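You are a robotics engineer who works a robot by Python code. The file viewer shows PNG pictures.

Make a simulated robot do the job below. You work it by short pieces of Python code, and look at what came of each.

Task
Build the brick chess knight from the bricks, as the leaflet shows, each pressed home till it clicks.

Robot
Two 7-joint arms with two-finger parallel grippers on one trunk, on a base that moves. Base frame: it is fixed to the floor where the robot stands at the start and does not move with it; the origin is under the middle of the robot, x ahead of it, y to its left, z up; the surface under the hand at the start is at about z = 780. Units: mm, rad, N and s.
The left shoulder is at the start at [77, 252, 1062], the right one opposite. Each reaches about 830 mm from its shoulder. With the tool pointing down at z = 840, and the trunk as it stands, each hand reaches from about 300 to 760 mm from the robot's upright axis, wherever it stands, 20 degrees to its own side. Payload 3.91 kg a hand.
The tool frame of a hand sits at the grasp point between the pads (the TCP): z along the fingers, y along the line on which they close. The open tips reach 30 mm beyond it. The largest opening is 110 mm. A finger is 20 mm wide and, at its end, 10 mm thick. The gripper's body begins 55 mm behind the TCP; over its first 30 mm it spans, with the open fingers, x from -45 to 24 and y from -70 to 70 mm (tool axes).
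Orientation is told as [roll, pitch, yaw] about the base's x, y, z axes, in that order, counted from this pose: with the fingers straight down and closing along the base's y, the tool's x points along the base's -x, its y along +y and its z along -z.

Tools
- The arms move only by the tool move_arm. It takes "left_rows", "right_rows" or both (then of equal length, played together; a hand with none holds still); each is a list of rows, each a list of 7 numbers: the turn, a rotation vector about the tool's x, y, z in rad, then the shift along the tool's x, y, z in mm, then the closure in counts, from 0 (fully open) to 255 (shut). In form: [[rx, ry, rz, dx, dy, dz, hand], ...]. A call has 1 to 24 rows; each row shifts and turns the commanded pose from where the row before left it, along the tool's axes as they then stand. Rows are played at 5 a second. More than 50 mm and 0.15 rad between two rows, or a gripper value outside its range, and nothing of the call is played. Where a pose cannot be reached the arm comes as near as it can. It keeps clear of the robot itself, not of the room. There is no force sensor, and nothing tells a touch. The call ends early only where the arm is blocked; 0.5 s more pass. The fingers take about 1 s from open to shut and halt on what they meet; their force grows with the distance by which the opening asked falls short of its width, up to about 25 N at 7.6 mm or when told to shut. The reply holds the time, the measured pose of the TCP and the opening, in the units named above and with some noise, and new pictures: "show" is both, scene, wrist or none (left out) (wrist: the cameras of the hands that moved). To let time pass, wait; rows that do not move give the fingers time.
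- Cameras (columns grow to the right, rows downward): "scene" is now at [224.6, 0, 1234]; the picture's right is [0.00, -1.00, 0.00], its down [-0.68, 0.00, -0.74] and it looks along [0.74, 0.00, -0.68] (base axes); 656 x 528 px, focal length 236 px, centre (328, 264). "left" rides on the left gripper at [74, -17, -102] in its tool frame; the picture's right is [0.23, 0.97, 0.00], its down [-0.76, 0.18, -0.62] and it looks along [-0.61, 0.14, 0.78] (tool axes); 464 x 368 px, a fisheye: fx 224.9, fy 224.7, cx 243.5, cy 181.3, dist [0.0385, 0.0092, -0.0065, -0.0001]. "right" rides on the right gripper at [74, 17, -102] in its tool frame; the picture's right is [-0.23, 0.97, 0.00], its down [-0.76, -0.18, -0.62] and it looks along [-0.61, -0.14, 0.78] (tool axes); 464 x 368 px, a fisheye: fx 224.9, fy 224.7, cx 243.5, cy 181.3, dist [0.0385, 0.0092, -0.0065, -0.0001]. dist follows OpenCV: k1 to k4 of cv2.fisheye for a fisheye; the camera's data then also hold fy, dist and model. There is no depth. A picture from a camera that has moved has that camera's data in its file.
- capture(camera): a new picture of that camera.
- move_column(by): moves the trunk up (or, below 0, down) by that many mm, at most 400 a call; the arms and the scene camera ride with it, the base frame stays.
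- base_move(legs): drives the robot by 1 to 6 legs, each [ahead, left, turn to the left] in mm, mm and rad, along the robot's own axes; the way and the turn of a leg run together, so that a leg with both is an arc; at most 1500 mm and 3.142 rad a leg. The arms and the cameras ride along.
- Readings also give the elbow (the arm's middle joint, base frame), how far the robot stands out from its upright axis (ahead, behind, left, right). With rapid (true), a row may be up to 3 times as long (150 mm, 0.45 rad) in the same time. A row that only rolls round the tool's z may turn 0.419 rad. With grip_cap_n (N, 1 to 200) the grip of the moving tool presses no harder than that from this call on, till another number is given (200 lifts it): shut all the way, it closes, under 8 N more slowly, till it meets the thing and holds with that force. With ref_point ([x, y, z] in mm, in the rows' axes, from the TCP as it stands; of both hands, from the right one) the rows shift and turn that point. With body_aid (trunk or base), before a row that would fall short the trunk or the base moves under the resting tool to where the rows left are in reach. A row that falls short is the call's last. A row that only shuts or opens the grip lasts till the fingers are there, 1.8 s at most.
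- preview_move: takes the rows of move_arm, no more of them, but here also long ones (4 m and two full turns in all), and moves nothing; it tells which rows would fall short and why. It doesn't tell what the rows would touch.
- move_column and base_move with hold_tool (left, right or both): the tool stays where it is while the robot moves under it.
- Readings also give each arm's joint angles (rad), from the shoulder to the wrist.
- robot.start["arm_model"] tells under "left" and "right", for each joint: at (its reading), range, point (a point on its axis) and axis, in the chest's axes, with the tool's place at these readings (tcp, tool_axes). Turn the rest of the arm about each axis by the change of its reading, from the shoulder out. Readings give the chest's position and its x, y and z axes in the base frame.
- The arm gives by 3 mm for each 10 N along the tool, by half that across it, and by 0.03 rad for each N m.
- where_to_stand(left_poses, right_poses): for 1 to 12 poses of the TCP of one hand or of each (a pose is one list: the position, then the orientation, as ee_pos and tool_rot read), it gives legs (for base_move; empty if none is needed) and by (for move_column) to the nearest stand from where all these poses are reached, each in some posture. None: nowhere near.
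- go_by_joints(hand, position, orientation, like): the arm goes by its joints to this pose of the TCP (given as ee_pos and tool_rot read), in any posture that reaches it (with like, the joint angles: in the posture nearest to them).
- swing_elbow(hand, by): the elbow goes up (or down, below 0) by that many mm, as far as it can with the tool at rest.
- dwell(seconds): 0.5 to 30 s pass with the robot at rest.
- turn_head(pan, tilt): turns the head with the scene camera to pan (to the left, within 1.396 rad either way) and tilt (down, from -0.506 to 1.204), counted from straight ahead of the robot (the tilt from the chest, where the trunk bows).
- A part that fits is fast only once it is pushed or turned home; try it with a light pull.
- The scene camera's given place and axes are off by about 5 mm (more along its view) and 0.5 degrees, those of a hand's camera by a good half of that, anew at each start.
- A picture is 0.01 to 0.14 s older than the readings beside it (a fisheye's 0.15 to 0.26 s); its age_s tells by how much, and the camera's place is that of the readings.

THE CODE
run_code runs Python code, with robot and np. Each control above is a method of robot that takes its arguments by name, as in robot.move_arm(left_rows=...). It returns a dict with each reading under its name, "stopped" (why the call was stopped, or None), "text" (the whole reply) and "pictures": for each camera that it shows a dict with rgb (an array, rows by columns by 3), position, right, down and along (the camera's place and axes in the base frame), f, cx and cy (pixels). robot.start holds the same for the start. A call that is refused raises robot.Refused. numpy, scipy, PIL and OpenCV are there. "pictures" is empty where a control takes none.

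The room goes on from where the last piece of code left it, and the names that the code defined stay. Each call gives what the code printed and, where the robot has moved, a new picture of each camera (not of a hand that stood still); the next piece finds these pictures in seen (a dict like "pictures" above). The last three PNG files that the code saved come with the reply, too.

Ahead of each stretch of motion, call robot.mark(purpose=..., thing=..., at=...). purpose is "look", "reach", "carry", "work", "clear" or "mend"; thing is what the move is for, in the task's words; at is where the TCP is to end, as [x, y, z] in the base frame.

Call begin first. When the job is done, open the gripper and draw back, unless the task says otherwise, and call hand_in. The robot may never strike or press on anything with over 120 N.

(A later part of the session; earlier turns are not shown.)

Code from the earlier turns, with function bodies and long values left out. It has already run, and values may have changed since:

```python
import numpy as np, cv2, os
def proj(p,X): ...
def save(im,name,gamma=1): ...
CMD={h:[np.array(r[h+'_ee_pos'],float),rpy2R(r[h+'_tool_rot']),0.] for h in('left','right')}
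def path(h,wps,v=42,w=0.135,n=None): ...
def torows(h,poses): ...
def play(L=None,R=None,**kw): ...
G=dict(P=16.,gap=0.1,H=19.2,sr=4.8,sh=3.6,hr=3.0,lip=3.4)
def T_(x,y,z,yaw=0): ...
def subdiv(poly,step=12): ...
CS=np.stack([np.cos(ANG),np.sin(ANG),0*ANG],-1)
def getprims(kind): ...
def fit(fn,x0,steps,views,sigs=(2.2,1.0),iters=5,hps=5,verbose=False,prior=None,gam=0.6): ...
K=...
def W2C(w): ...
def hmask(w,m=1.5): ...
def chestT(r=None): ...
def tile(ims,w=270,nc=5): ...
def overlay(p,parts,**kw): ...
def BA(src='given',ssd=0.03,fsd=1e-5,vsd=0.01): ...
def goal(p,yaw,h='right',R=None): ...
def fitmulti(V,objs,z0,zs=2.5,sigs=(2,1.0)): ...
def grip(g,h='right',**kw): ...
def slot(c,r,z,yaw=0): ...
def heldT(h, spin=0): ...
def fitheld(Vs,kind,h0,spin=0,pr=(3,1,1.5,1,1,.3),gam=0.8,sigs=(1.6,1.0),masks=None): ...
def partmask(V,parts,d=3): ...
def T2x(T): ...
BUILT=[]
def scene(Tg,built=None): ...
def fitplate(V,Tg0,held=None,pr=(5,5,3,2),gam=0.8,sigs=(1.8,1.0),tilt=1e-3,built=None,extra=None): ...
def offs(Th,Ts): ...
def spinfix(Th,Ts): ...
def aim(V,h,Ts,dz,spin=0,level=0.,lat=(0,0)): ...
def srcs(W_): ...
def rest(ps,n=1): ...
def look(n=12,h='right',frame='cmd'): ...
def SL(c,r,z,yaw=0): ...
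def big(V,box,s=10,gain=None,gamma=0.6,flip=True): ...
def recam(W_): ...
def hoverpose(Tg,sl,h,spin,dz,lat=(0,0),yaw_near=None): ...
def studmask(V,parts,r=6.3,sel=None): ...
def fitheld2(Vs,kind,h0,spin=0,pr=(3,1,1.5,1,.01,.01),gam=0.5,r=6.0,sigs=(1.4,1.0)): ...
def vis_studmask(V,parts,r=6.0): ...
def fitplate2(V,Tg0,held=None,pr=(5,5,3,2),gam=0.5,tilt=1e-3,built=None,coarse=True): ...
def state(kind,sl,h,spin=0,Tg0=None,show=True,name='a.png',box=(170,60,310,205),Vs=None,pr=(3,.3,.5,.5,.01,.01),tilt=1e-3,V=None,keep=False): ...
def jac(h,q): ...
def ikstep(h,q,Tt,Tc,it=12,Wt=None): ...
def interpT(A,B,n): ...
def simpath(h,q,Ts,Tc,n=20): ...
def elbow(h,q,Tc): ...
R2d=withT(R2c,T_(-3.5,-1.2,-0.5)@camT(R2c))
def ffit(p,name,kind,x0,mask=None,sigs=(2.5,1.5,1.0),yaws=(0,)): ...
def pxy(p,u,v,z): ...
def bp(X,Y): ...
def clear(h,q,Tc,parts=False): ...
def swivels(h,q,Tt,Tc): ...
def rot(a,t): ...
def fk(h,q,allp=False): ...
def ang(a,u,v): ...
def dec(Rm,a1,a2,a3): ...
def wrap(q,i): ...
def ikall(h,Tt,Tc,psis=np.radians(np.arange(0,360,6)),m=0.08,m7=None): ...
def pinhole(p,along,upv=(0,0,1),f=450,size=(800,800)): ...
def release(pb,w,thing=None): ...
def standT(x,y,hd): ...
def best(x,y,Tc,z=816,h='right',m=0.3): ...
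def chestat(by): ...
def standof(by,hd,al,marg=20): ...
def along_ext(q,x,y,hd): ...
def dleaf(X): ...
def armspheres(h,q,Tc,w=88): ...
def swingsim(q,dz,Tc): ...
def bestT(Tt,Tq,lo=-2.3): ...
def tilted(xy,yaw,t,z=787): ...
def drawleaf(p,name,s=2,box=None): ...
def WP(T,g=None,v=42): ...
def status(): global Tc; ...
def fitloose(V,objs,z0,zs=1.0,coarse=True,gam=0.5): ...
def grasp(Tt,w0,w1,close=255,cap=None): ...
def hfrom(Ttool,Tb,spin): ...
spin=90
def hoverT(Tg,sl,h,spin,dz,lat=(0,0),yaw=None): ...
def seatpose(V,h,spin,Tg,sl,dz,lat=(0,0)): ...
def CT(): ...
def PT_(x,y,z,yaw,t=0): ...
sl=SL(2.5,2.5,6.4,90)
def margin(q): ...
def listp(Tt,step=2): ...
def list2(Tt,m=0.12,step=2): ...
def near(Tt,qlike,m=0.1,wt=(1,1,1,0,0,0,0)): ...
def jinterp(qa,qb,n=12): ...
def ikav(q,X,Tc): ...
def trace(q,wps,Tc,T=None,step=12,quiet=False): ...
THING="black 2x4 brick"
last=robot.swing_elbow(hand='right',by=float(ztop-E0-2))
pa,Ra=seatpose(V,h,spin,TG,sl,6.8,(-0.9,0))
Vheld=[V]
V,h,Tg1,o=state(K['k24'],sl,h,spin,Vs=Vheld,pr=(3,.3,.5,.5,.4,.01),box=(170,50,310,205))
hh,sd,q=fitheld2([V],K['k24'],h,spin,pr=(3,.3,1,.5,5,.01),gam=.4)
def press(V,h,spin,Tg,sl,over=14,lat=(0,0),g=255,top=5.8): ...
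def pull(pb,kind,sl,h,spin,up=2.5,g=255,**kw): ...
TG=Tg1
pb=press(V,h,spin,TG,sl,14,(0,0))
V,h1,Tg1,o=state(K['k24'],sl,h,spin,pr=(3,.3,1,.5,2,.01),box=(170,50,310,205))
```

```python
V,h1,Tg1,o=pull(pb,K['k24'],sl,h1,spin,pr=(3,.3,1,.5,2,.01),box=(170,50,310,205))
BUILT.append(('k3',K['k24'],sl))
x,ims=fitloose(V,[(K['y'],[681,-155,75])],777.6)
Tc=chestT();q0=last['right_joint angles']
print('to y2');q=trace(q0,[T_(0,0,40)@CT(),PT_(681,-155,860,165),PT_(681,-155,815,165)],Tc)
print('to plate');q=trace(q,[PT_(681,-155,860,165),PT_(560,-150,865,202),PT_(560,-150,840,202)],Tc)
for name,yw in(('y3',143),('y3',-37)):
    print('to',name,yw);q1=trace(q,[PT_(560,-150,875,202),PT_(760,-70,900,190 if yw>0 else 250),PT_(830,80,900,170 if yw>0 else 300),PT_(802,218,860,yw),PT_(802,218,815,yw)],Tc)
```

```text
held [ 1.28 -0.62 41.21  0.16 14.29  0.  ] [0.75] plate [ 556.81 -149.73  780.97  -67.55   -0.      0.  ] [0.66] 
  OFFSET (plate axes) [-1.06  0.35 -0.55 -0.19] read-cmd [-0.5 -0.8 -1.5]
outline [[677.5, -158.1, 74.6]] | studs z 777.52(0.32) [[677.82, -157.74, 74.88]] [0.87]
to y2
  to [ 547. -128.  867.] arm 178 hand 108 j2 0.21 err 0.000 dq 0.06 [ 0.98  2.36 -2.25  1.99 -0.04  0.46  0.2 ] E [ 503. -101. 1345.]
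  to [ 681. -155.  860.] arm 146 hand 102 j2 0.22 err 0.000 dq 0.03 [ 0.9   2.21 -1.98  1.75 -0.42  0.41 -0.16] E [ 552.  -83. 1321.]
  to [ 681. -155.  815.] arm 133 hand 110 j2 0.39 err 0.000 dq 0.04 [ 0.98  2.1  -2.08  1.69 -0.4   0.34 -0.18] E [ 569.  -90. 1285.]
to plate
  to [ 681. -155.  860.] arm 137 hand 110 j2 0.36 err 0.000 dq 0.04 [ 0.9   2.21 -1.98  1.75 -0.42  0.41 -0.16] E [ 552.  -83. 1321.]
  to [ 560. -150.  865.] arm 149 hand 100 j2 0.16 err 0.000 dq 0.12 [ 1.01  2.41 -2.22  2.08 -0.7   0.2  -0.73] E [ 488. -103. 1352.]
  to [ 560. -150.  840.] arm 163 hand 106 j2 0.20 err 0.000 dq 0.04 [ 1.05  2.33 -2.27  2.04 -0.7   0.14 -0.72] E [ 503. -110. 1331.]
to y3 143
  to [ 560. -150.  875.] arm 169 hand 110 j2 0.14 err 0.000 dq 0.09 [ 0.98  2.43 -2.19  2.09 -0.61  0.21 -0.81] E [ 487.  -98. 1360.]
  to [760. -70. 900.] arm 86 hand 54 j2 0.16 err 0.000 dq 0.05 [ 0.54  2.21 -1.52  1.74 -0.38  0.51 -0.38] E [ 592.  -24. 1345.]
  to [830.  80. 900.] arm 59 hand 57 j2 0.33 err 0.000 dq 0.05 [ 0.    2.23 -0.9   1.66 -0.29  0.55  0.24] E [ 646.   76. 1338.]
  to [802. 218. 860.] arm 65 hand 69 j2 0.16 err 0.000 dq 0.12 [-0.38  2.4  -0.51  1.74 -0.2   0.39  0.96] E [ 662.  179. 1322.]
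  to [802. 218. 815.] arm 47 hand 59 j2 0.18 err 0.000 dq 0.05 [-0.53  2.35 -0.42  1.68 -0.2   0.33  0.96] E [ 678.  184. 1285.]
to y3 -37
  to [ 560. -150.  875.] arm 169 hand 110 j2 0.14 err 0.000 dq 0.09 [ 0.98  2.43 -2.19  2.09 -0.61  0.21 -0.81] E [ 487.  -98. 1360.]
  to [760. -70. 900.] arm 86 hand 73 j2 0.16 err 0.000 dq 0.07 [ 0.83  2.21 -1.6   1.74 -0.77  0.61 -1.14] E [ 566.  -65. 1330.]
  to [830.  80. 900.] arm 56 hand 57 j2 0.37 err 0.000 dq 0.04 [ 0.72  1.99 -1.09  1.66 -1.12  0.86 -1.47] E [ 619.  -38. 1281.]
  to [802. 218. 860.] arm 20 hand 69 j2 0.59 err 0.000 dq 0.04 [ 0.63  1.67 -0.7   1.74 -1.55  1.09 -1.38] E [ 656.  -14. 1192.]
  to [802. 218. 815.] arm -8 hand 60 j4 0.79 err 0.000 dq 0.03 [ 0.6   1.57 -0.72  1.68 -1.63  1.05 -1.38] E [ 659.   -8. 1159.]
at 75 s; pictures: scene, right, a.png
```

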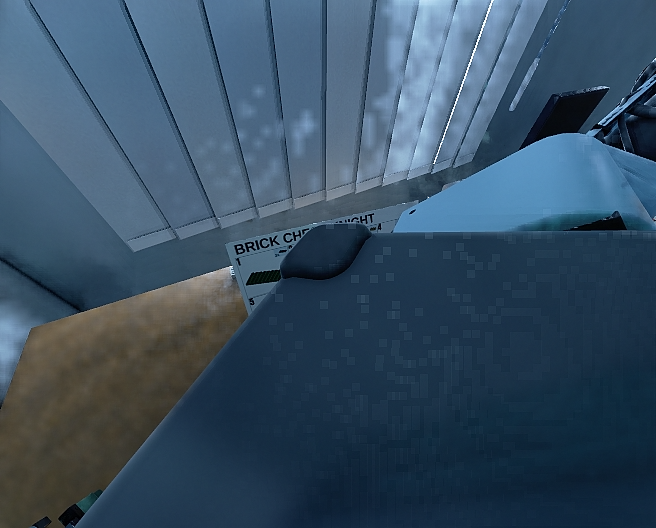

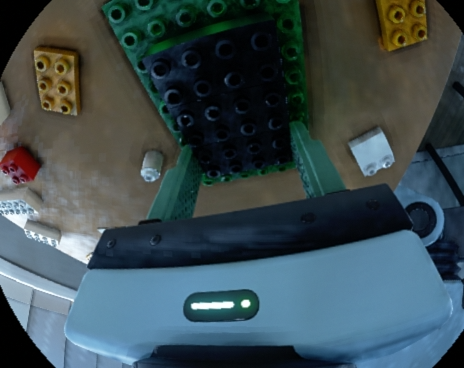

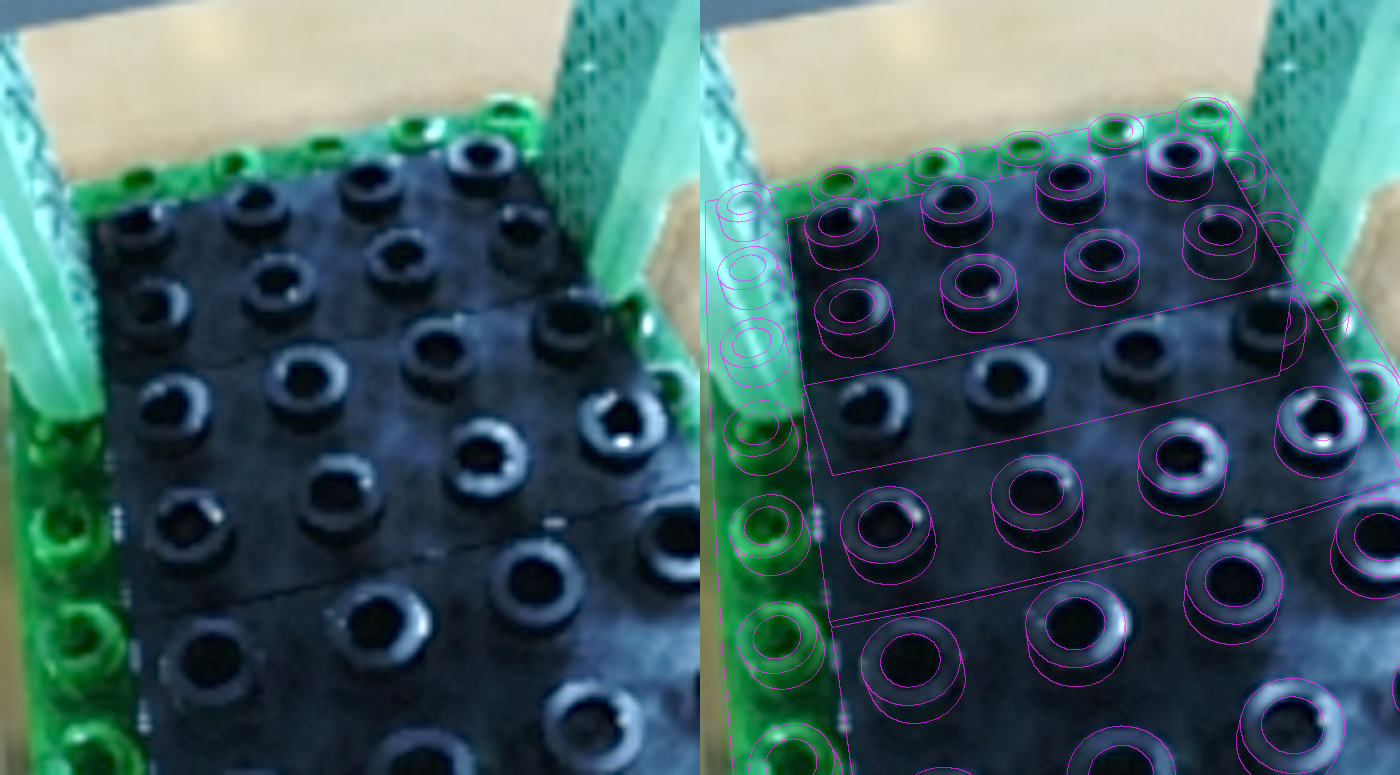

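```python
ZP=777.7
def release(Tg1,w,thing=None,zp=None):
    p=CMD['right'][0].copy();p[2]-=Tg1[2,3]-(ZP if zp is None else zp)+0.3;Rm=CMD['right'][1]
    robot.mark(purpose="clear",thing=thing or THING,at=[float(p[0]),float(p[1]),float(p[2]+45)])
    play(R=[(p,Rm,CMD['right'][2]),(p,Rm,W2C(w))],quiet=True)
    return p
def go(Wp,thing,purpose,at,nrest=3,check=20):
    """Wp: list of (T,grip,v); simulates, previews, plays"""
    q=trace(last['right_joint angles'],[w[0] for w in Wp],Tc,quiet=True);print('sim worst clear %.0f margin %.2f err %.3f dq %.2f q6min %.2f'%tuple(trace.worst),q.round(2))
    Rp=path('right',[WP(*w) for w in Wp],w=0.148)
    o=robot.preview_move(right_rows=torows('right',Rp)[:24])
    if 'every row' not in o['text'] or trace.worst[0]<check: print('NOT MOVED',o['text']);return False
    robot.mark(purpose=purpose,thing=thing,at=[float(v) for v in at])
    play(R=rest(Rp,nrest));status();return True
TG=T_(556.9,-149.7,ZP,-67.6)
p0=release(Tg1,75)
xy=x[1:4];THING="yellow 2x3 plate"
ok=go([(T_(3,-5,18)@CT(),None,42),(T_(15,-8,42)@CT(),W2C(70),42),(PT_(xy[0],xy[1],856,xy[2]+90),W2C(62),30)],THING,"reach",[xy[0],xy[1],815])
V=look();x,ims=fitloose(V,[(K['y'],xy)],777.6);save(ims[0],'a.png')
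```

```text
sim worst clear 107 margin 0.23 err 0.000 dq 0.06 q6min 0.39 [ 0.89  2.2  -2.    1.75 -0.36  0.39 -0.22]
right t 78.2 pos [ 678.6 -157.3  855.8] err [ 0.8  0.4 -0.2] rpy [  0.3   0.2 164.8] rerr [-0.39 -0.13 -0.09] w 62.5 q [0.939, 2.206, -2.004, 1.751, -0.478, 0.398, -0.117]
clear arm 147 hand 111 chest [143.0, 271.1, 1180.8] Lelbow along 629 fk-read [-0.1  0.  -0.8]
outline [[676.5, -160.1, 74.8]] | studs z 777.36(0.87) [[676.31, -159.98, 74.62]] [0.44]
at 78 s; pictures: scene, right, a.png
```

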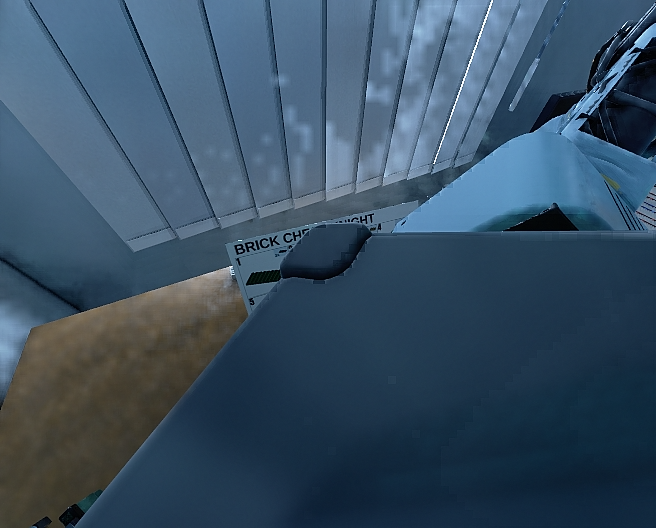

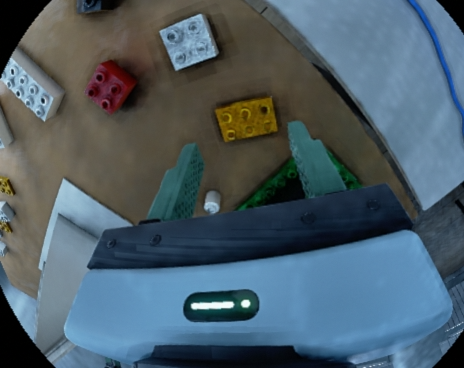

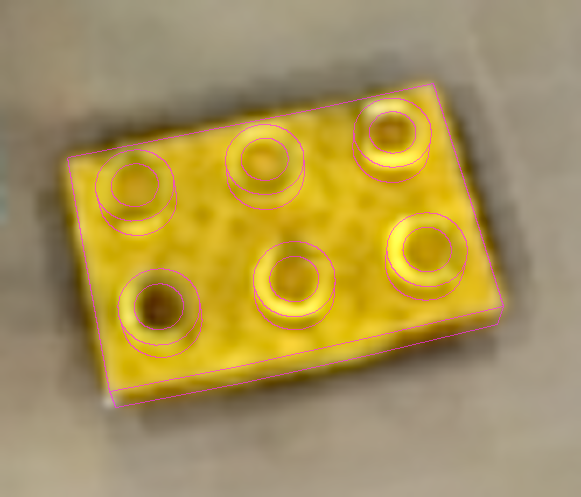

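```python
x,ims=fitloose(V,[(K['y'],x[1:4]),(K['b22'],[755,-155,-11]),(K['b22'],[766,-78,15]),(K['b26'],[840,0,13])],777.6,zs=1.5)
zt=x[0];Tb=T_(x[1],x[2],zt,x[3]);Tt=PT_(x[1],x[2],zt+7.4+30,x[3]+90)
def descend(Tt,w0,w1,nrest=3):
    pg,Rg=Tt[:3,3],Tt[:3,:3];dz=CMD['right'][0][2]-pg[2]
    play(R=rest(path('right',[(pg+[0,0,min(20,dz*.5)],Rg,W2C(w0),24),(pg,Rg,W2C(w1),11)]),nrest))
descend(Tt,57,52)
V=look();Vpre=V
x2,ims=fitloose(V,[(K['y'],x[1:4]),(K['b22'],x[4:7]),(K['b22'],x[7:10])],zt,zs=1.5)
print(hfrom(V['tool'],T_(x2[1],x2[2],x2[0],x2[3]),90).round(2))
save(overlay(V,[('o',K['y'],T_(x2[1],x2[2],x2[0],x2[3]))],s=6,box=(185,105,305,180)),'a.png')
```

```text
outline [[676.5, -160.1, 74.8], [754.4, -155.3, -11.6], [764.7, -78.4, 14.2], [837.8, -1.6, 12.8]] | studs z 777.65(0.39) [[676.42, -160.04, 74.66], [754.85, -155.22, -10.82], [764.9, -78.18, 13.62], [837.69, -1.82, 12.72]] [0.43, 0.58, 0.85, 0.81]
right t 79.8 pos [ 677.2 -161.3  814.7] err [ 0.8 -1.3 -0.3] rpy [  0.2   0.1 164.8] rerr [-0.25 -0.05  0.13] w 52.8 q [1.026, 2.105, -2.11, 1.688, -0.456, 0.34, -0.141]
outline [[676.3, -160.6, 75.1], [755.2, -155.5, -11.9], [765.6, -78.5, 14.3]] | studs z 777.94(0.28) [[676.94, -160.57, 74.78], [755.25, -155.41, -12.21], [765.63, -78.51, 14.33]] [0.29, 0.58, 0.93]
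[   0.64    0.37   37.11 -179.87    0.      0.  ]
at 80 s; pictures: scene, right, a.png
```

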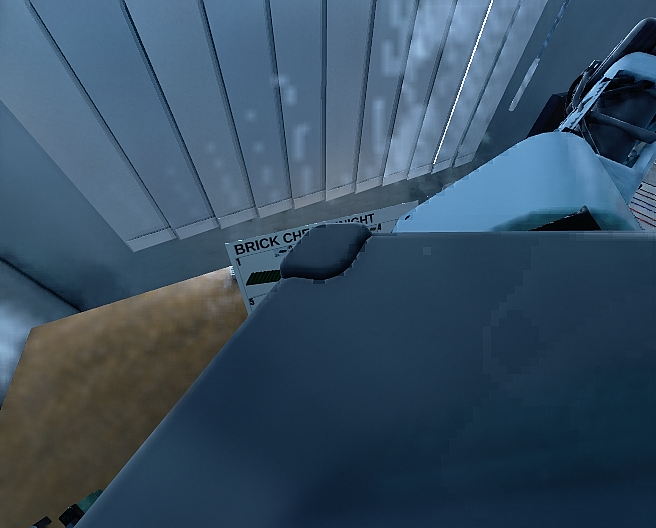

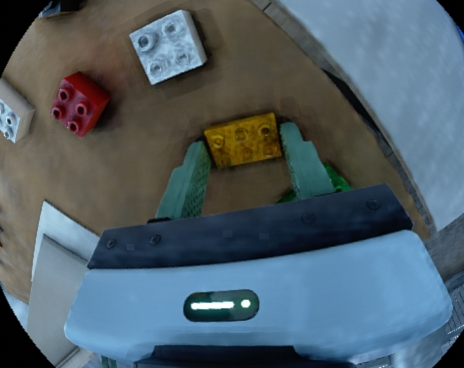

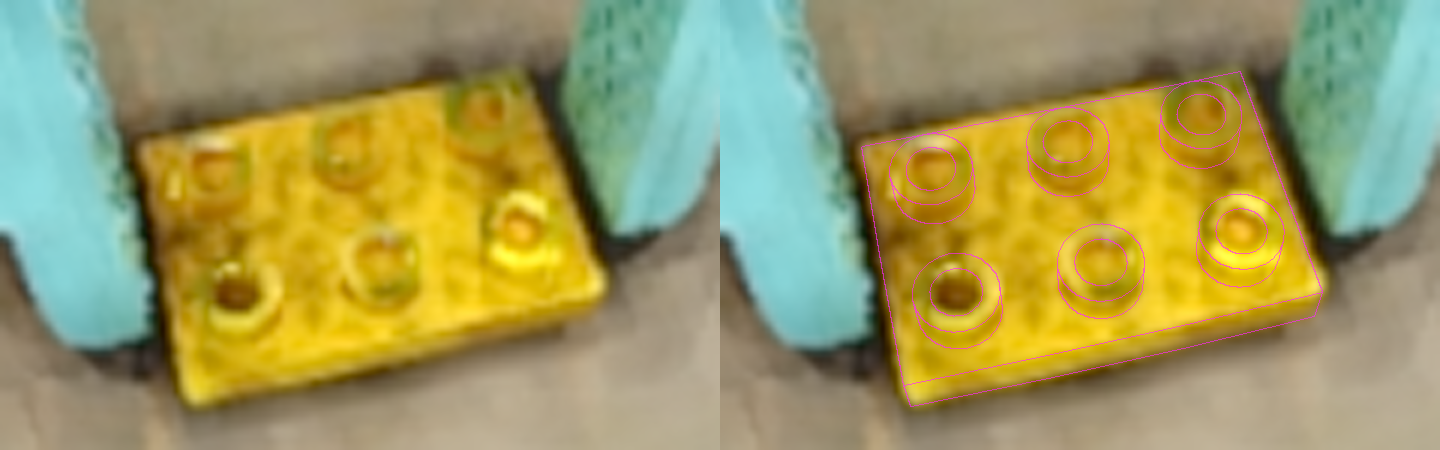

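```python
play(R=[(CMD['right'][0],CMD['right'][1],255)]*3)
V=look();spin=90
h=np.array([0.5,-.3,37.1,0.2,0,0])
save(overlay(V,[('H',K['y'],V['tool']@heldT(h,spin))],s=6,box=(185,105,305,180)),'a.png')
```

```text
right t 80.8 pos [ 677.2 -161.3  814.8] err [ 0.8 -1.3 -0.2] rpy [  0.3   0.2 164.8] rerr [-0.39 -0.13  0.13] w 46.8 q [1.025, 2.105, -2.108, 1.688, -0.456, 0.34, -0.141]
at 81 s; pictures: scene, right, a.png
```

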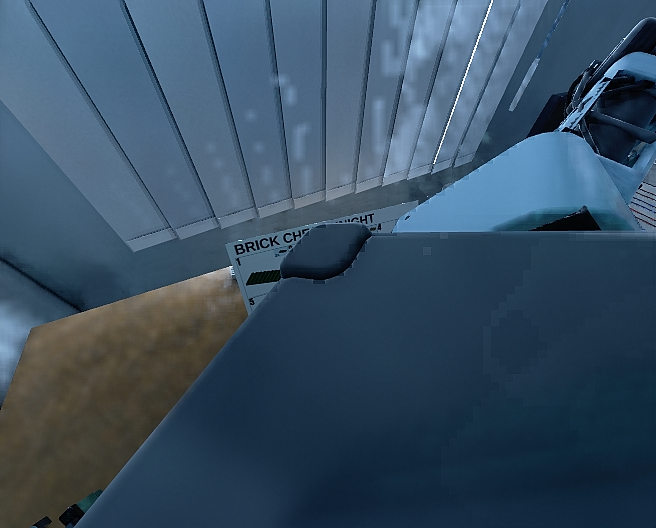

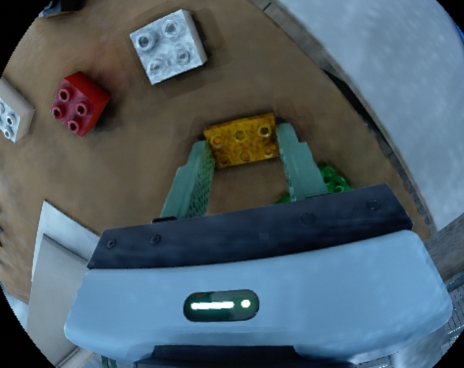

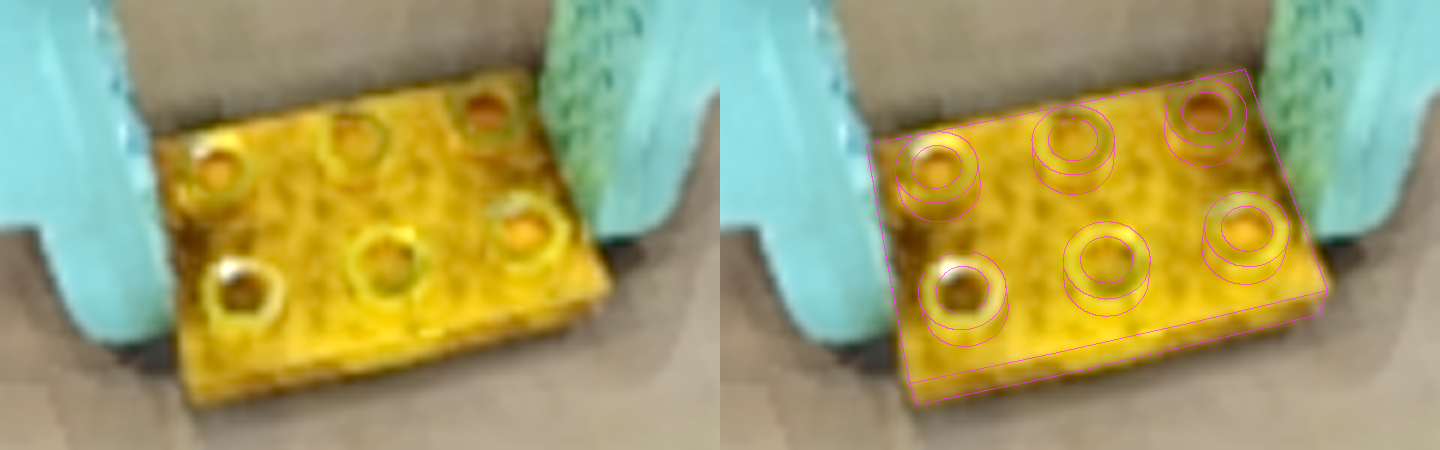

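```python
ims=[]
for W_,kind,x0 in((V,K['b22'],[765.6,-78.5,14.3]),(V,K['b22'],[755.2,-155.4,-12]),(V,K['y'],[676.9,-160.2,74.8]),(Vpre,K['y'],[676.9,-160.6,74.8]),(R2d,K['b26'],[842.8,-.6,13.2]),(R2d,K['sl'],[842.1,-114.1,49.8])):
    def fn(x):
        pp=dict(W_);pp['G']=dict(sh=x[4],gap=x[5],sr=x[6])
        return [(pp,[('o',kind,T_(x[0],x[1],x[3],x[2]))])]
    xx=[*x0,778,4,.3,4.7]
    x,sd,q=fit(fn,xx,[.3,.3,.8,.8,.5,.3,.3],[dict(mask=W_.get('mask',hmask(110)))],sigs=(1.3,1.),iters=8,gam=.7,prior=(xx,[5,5,5,.3,2,.5,.5]));print(x.round(2),sd.round(2),q)
    ims.append(overlay(*fn(x)[0],s=8,both=False))
save(tile(ims,440,3),'a.png')
```

```text
[765.69 -78.97  14.72 777.47   4.96   0.74   4.79] [0.05 0.18 0.17 0.2  0.12 0.08 0.06] [0.84]
[ 755.1  -155.99  -11.97  778.25    4.94    0.31    4.18] [0.03 0.07 0.11 0.21 0.26 0.04 0.18] [0.87]
[ 677.01 -159.77   74.88  778.12    3.33    0.34    4.9 ] [0.14 0.13 0.2  0.26 0.42 0.11 0.22] [0.66]
[ 676.55 -160.6    74.94  778.07    3.68    0.43    4.74] [0.13 0.1  0.2  0.26 0.55 0.08 0.19] [0.67]
[842.15  -1.13  13.18 778.14   4.85   0.17   4.78] [0.19 0.14 0.19 0.21 0.36 0.16 0.19] [0.73]
[ 841.81 -113.88   50.41  778.06    2.      0.59    4.6 ] [0.32 0.18 0.65 0.27 0.77 0.14 0.38] [0.82]
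at 81 s; pictures: a.png
```

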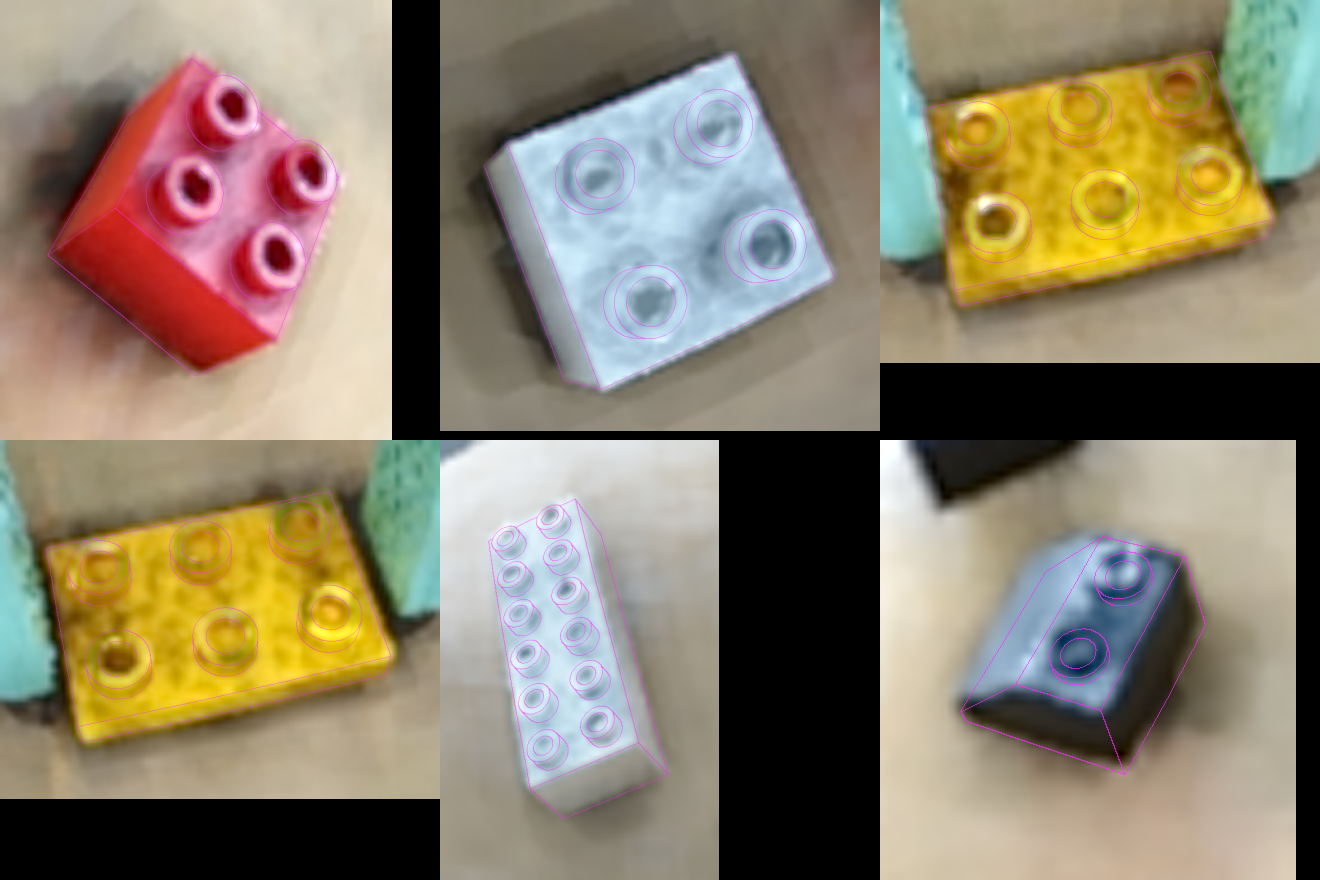

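```python
G.update(sh=4.6,gap=0.35)
Vheld=[V];h=np.array([0.45,-.3,37.2,0.2,0,0])
sl=SL(6,1.5,25.6,0)
Th_=hoverT(TG,sl,h,spin,9,(0,0),202)
ok=go([(T_(0,0,16)@CT(),255,20),(PT_(655,-163,858,174),255,30),(T_(14,0,9)@Th_,255,30),(Th_,255,10)],THING,"carry",Th_[:3,3]-[0,0,9])
V,h1,Tg1,o=state(K['y'],sl,h,spin,pr=(3,.3,.5,.5,.01,.01),box=(170,50,310,205))
```

```text
sim worst clear 110 margin 0.16 err 0.000 dq 0.13 q6min 0.23 [ 1.12  2.4  -2.32  1.98 -0.64  0.23 -0.87]
right t 83.3 pos [ 550.2 -178.8  846.3] err [-0.7 -0.4 -3.2] rpy [   0.    -0.2 -158.1] rerr [-0.06  0.16 -0.28] w 46.8 q [1.159, 2.419, -2.323, 1.984, -0.813, 0.244, -0.705]
clear arm 193 hand 135 chest [143.0, 271.1, 1180.8] Lelbow along 629 fk-read [0.9 0.9 0.2]
held [ 2.19 -0.25 37.2   0.29 -0.    0.  ] [0.13] plate [ 556.98 -152.85  778.37  -67.74   -0.      0.  ] [0.7] 
  OFFSET (plate axes) [-2.85  2.92  8.33  0.23] read-cmd [-0.7 -0.4 -3.2]
at 83 s; pictures: scene, right, a.png
```

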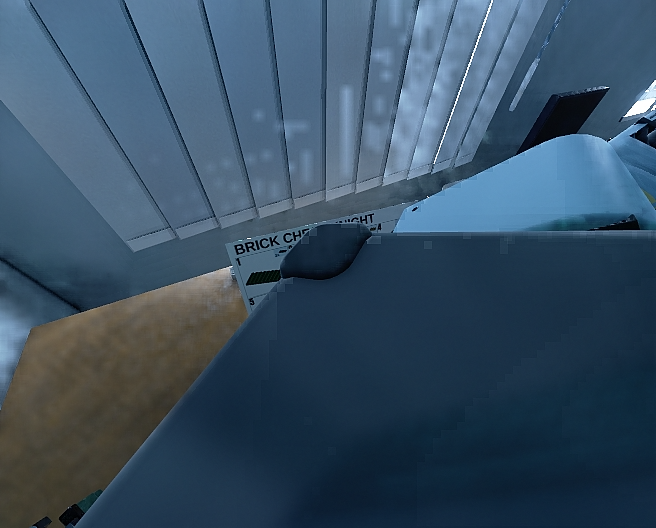

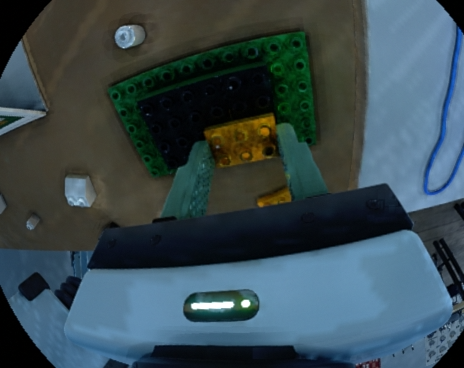

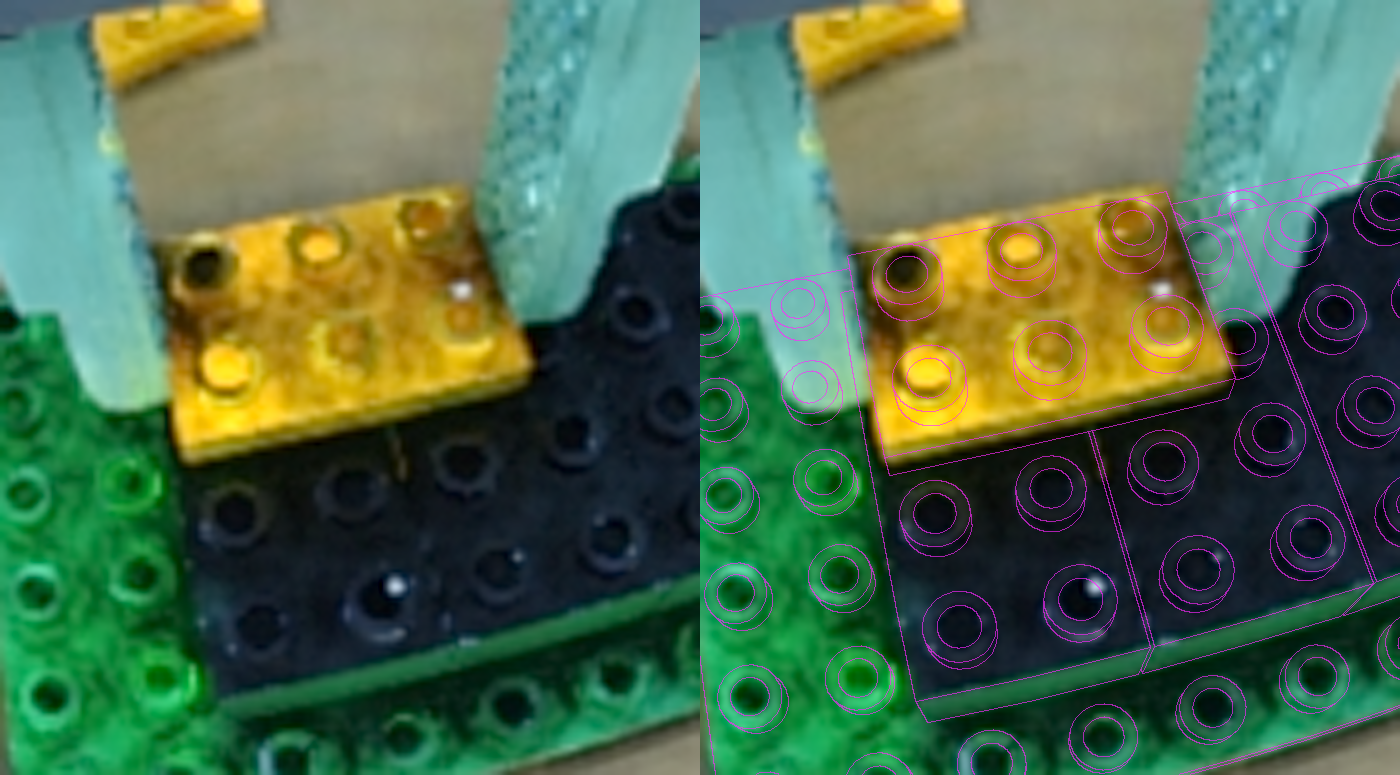

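```python
import inspect
def _render(p,parts,box,ss=4):
    x0,y0,x1,y1=box; lab=np.zeros(((y1-y0)*ss,(x1-x0)*ss),np.uint8); names={'bg':0}; C=np.array(p['position'])
    def px(X): return np.round(((proj(p,X)-[x0,y0]+0.5)*ss-0.5)*16).astype(np.int32)
    def L(n): return names.setdefault(n,len(names)) if (n in names or len(names)<254) else 254
    order=sorted(parts,key=lambda q:(q[0].startswith('H'),round(q[2][2,3]/3),-np.linalg.norm(q[2][:2,3]-C[:2])))
    for name,kind,T in order:
        F,st=getprims(kind);Rm=T[:3,:3];t=T[:3,3]
        if name[0]=='o':
            a,b=kind[1]*8.,kind[2]*8.
            for d in(7,2.5):
                if kind[0]=='r': cv2.fillPoly(lab,[px(CS*(8+d)@Rm.T+t)],L(name+':h%g'%d),shift=4);continue
                cs=np.array([[1,1,0],[-1,1,0],[-1,-1,0],[1,-1,0.]])
                for j in range(4):
                    q=np.array([cs[j]*[a-1,b-1,0],cs[j]*[a+d,b+d,0],cs[(j+1)%4]*[a+d,b+d,0],cs[(j+1)%4]*[a-1,b-1,0]])
                    cv2.fillPoly(lab,[px(subdiv(q)@Rm.T+t)],L(name+':h%d%g'%(j,d)),shift=4)
        for poly,n,fn in F:
            X=poly@Rm.T+t
            if (Rm@n)@(C-X[0])>0: cv2.fillPoly(lab,[px(X)],L(name+':'+fn),shift=4)
        Sx=st@Rm.T+t; up_=Rm[:,2]*G['sh']; ring=CS@Rm.T
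        od=np.argsort(-np.linalg.norm(Sx-C,axis=1));Sx=Sx[od]
        b=px(Sx[:,None]+ring*G['sr']);tp=px(Sx[:,None]+up_+ring*G['sr']);hl=px(Sx[:,None]+up_+ring*G['hr']);hb=px(Sx[:,None]+ring*G['hr'])
        each=(len(parts)==1 and len(Sx)<=12 and not p.get('nohalo'))
        for i in range(len(Sx)):
            k=str(od[i]) if each else ''
            cv2.fillConvexPoly(lab,cv2.convexHull(np.vstack([b[i],tp[i]])),L(name+':ss'),shift=4)
            cv2.fillConvexPoly(lab,tp[i],L(name+':st'+k),shift=4); cv2.fillConvexPoly(lab,hl[i],L(name+':sh'+k),shift=4)
            if not each:
                ar,q=cv2.intersectConvexConvex(cv2.convexHull(hl[i]).astype(np.float32),cv2.convexHull(hb[i]).astype(np.float32))
                if ar>0 and q is not None: cv2.fillConvexPoly(lab,np.round(q).astype(np.int32),L(name+':sb'),shift=4)
    if p.get('nohalo'):
        for n,l in names.items():
            if ':h' in n: lab[lab==l]=0
    return lab,names
h=np.array([0.45,-.3,37.2,0.2,0,0])
for W_ in Vheld+[V]:
    for pr in((3,.5,.01,1,.01,.01),(3,.5,3,1,.01,.01)):
        a,sd,q=fitheld2([W_],K['y'],h,spin,pr=pr,gam=.6);b,sd2,q2=fitheld([W_],K['y'],h,spin,pr=pr,gam=.7,masks=[hmask(W_['w'],m=.5)])
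        print('studs',a[:4].round(2),sd[:3].round(2),q,' outline',b[:4].round(2),sd2[:3].round(2),q2)
save(np.vstack([overlay(W_,[('H',K['y'],W_['tool']@heldT(h,spin))],s=6,box=(185,105,305,180)) for W_ in Vheld+[V]]),'a.png')
```

```text
studs [ 1.02 -0.3  37.2   0.25] [0.18 0.13 0.01] [0.46]  outline [ 0.89 -0.22 37.2   0.52] [0.09 0.11 0.01] [0.57]
studs [ 0.86 -0.31 37.48  0.31] [0.63 0.14 1.28] [0.46]  outline [ 3.8  -0.17 32.5  -0.14] [0.34 0.12 0.7 ] [0.58]
studs [ 1.01 -0.27 37.2  -0.87] [0.16 0.14 0.01] [0.52]  outline [ 0.35 -0.18 37.2   0.18] [0.09 0.1  0.01] [0.63]
studs [-0.04 -0.38 39.12 -0.89] [0.66 0.16 1.18] [0.53]  outline [ 0.81 -0.19 36.42  0.05] [0.28 0.12 0.52] [0.63]
at 83 s; pictures: a.png
```

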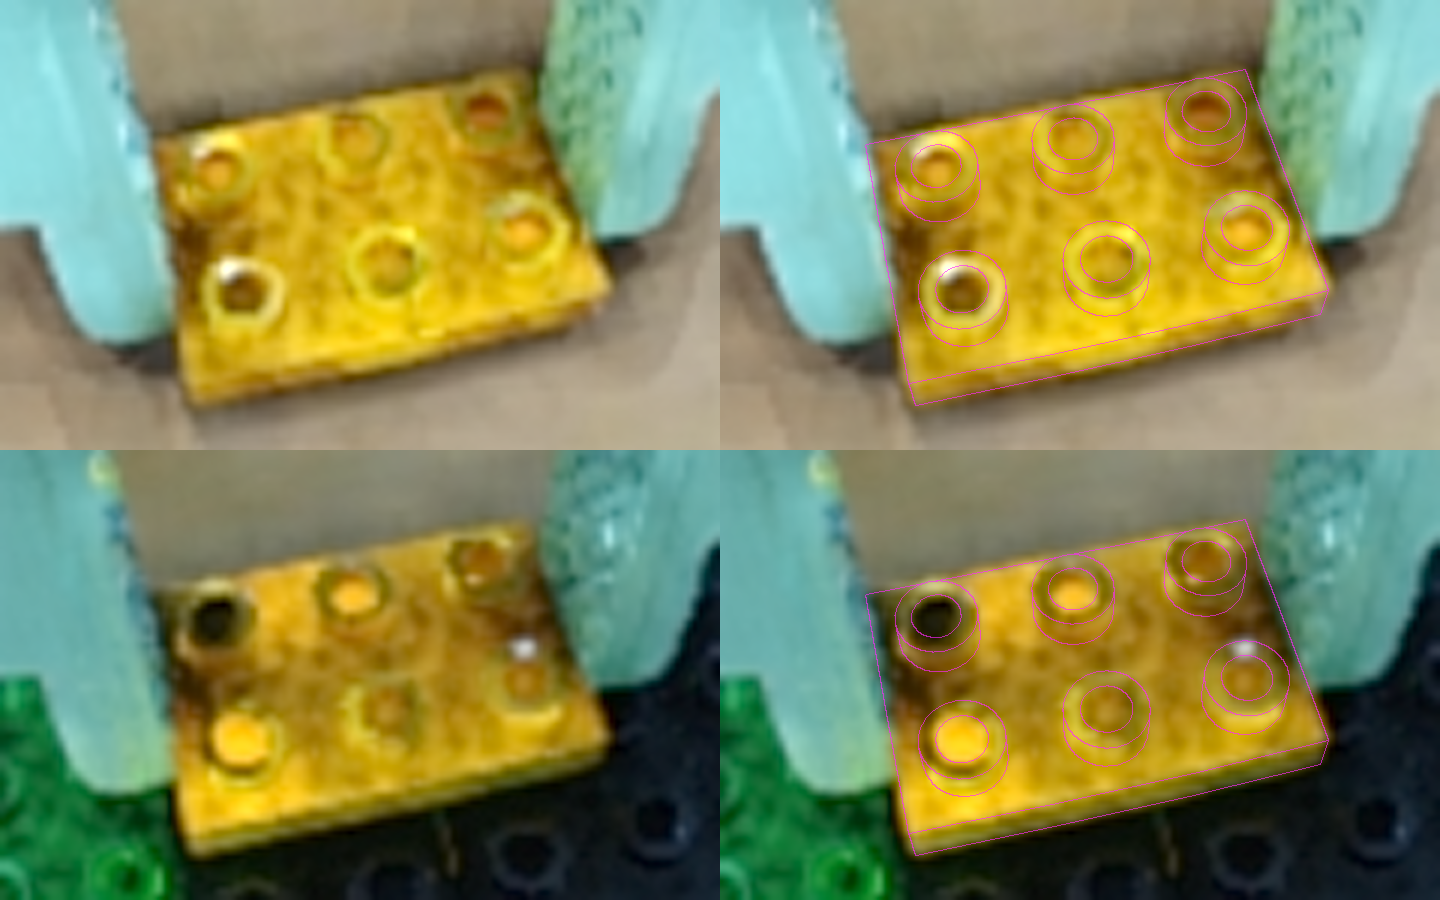

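```python
h=np.array([0.75,-.28,37.2,0.25,0,0]);TG=Tg1
pa,Ra=seatpose(V,h,spin,TG,sl,6.3)
play(R=rest(path('right',[(pa,Ra,255,4)]),3),quiet=True)
V,_,Tg1,o=state(K['y'],sl,h,spin,keep=True,show=False);TG=Tg1
if np.abs(o[:2]).max()<1.2:
    pb=press(V,h,spin,TG,sl,12,top=5.6)
    V,h1,Tg1,o=state(K['y'],sl,h,spin,keep=True,box=(170,50,310,205))
    print(fitheld2([V],K['y'],h,spin,pr=(.3,.5,3,1,.01,.01),gam=.6)[0].round(2),fitheld([V],K['y'],h,spin,pr=(.3,.5,3,1,.01,.01),gam=.7)[0].round(2))
```

```text
held [ 0.75 -0.28 37.2   0.25  0.    0.  ] None plate [ 557.16 -152.09  777.92  -67.91    0.     -0.  ] [0.69] 
  OFFSET (plate axes) [ 0.68 -0.38  6.75  0.18] read-cmd [-0.6 -0.7 -1.8]
right t 86.3 pos [ 549.3 -181.4  839.9] err [-1.5 -0.5 11.2] rpy [   0.3    0.1 -158.1] rerr [-0.24 -0.16  0.03] w 46.8 q [1.192, 2.402, -2.351, 1.957, -0.812, 0.241, -0.712]
held [ 0.75 -0.28 37.2   0.25  0.    0.  ] None plate [ 556.81 -152.36  765.42  -68.1    -0.      0.  ] [0.71] 
  OFFSET (plate axes) [-0.07  0.49  0.5   0.18] read-cmd [-1.5 -0.5 11.2]
[ 0.62 -0.31 38.06 -0.53  0.   -0.  ] [ 1.22 -0.19 35.94  0.48 -0.    0.  ]
at 86 s; pictures: scene, right, a.png
```

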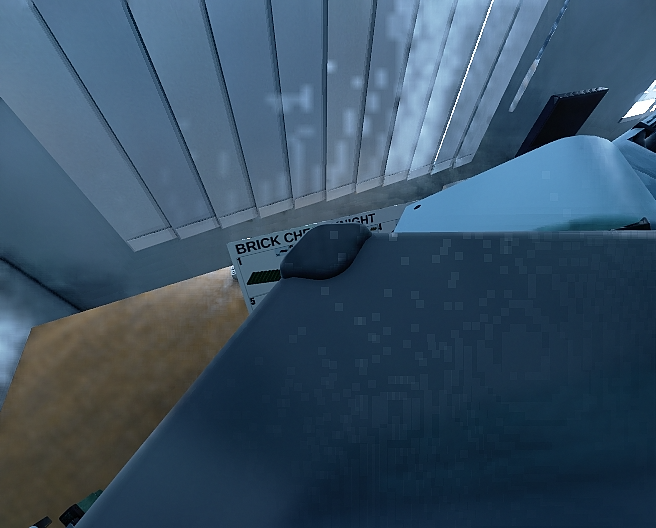

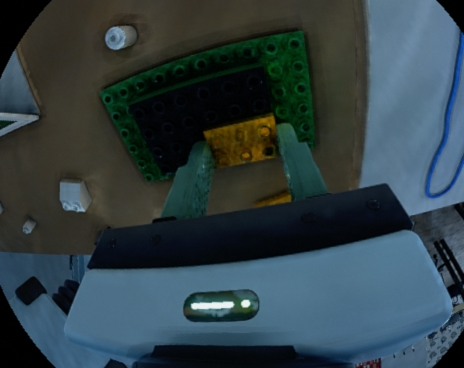

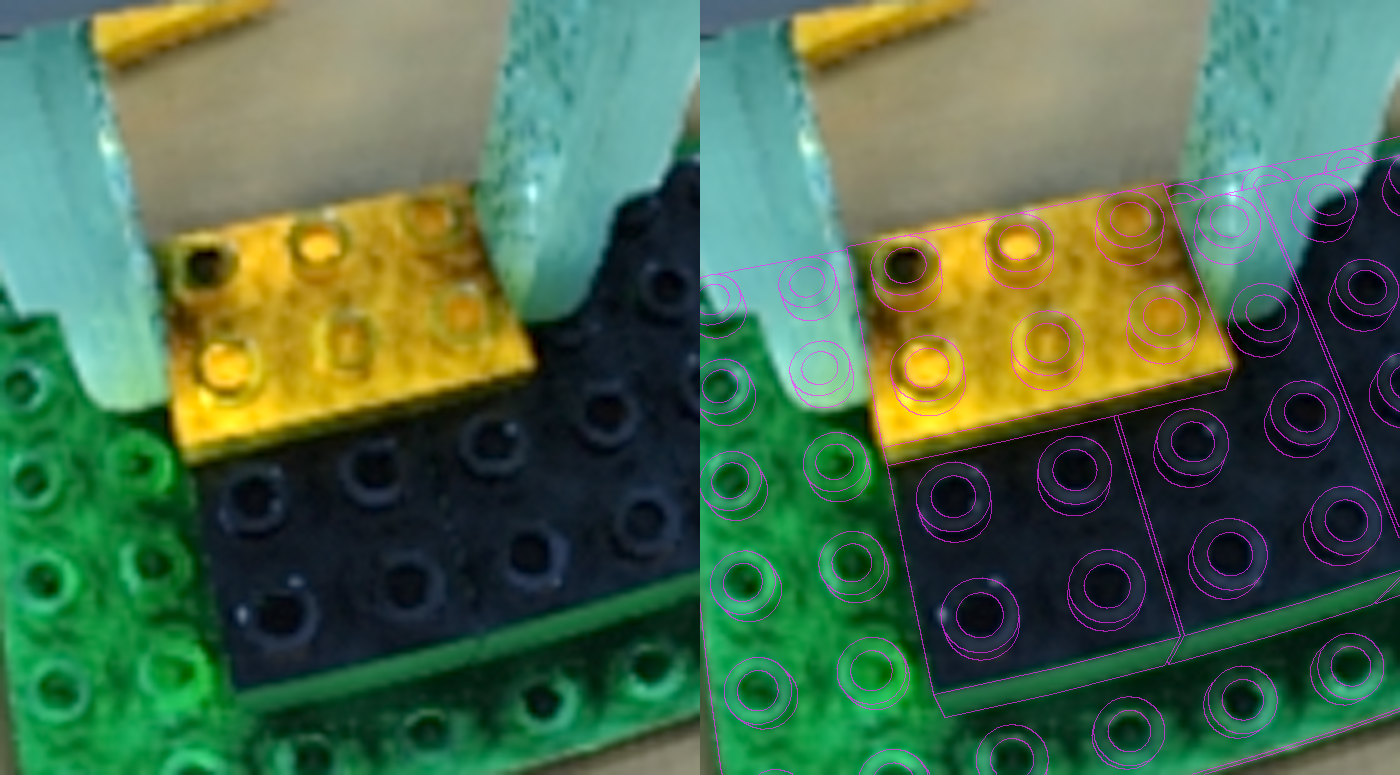

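```python
V,_,Tg1,o=pull(pb,K['y'],sl,h,spin,keep=True,show=False)
BUILT.append(('y1',K['y'],sl));Tc=chestT();q0=np.array(last['right_joint angles'])
for z in(815,856):
    print(z);qs=ikall('right',PT_(466,-233,z,218),Tc,psis=np.radians(np.arange(0,360,6)),m=.1)
    for q in qs:
        if q[1]>1.3: print('   ',q.round(2),'E',elbow('right',q,Tc).round(),'m %.2f j%d'%margin(q),'clear %.0f'%clear('right',q,Tc))
print('pinv');trace(q0,[T_(0,0,25)@CT(),PT_(466,-233,856,218),PT_(466,-233,815,218)],Tc);
```

```text
held [ 0.75 -0.28 37.2   0.25  0.    0.  ] None plate [ 556.78 -152.27  779.93  -68.03   -0.      0.  ] [0.73] 
  OFFSET (plate axes) [0.01 0.47 0.49 0.12] read-cmd [ 0.1 -0.6 -1.6]
815
    [ 2.    1.5   2.08  1.87  1.74  1.06 -3.07] E [ 644.  -34. 1159.] m -0.07 j7 clear 81
    [ 0.04  1.65 -2.18  1.87  1.69  0.98 -3.09] E [ 637.  -45. 1180.] m -0.09 j7 clear 105
856
    [ 1.38  1.36  2.46  1.93  1.79  1.33 -3.03] E [ 658.   -5. 1126.] m -0.03 j7 clear 35
    [ 1.72  1.42  2.19  1.93  1.74  1.24 -3.05] E [ 656.  -13. 1150.] m -0.05 j7 clear 59
    [-0.84  1.69 -1.47  1.93  1.69  1.15 -3.06] E [ 652.  -22. 1174.] m -0.06 j7 clear 84
    [ 2.3   1.45  1.67  1.93  1.69  1.15 -3.06] E [ 652.  -22. 1174.] m -0.06 j7 clear 84
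    [-0.19  1.71 -2.04  1.93  1.64  1.06 -3.07] E [ 645.  -32. 1197.] m -0.07 j7 clear 109
    [ 0.22  1.76 -2.39  1.93  1.59  0.97 -3.08] E [ 635.  -41. 1219.] m -0.07 j7 clear 135
pinv
  to [ 551. -181.  868.] arm 199 hand 141 j2 0.12 err 0.000 dq 0.09 [ 1.08  2.45 -2.28  2.   -0.63  0.26 -0.87] E [ 468. -116. 1348.]
  to [ 466. -233.  856.] arm 212 hand 152 j3 0.00 err 0.000 dq 0.12 [ 1.22  2.54 -2.57  1.93 -0.28  0.25 -1.73] E [ 422. -137. 1336.]
  to [ 466. -233.  815.] arm 249 hand 199 j3 0.00 err 0.029 dq 0.21 [ 1.4   2.57 -2.57  1.87 -0.81  0.26 -1.26] E [ 398. -159. 1297.]
at 88 s; pictures: scene
```

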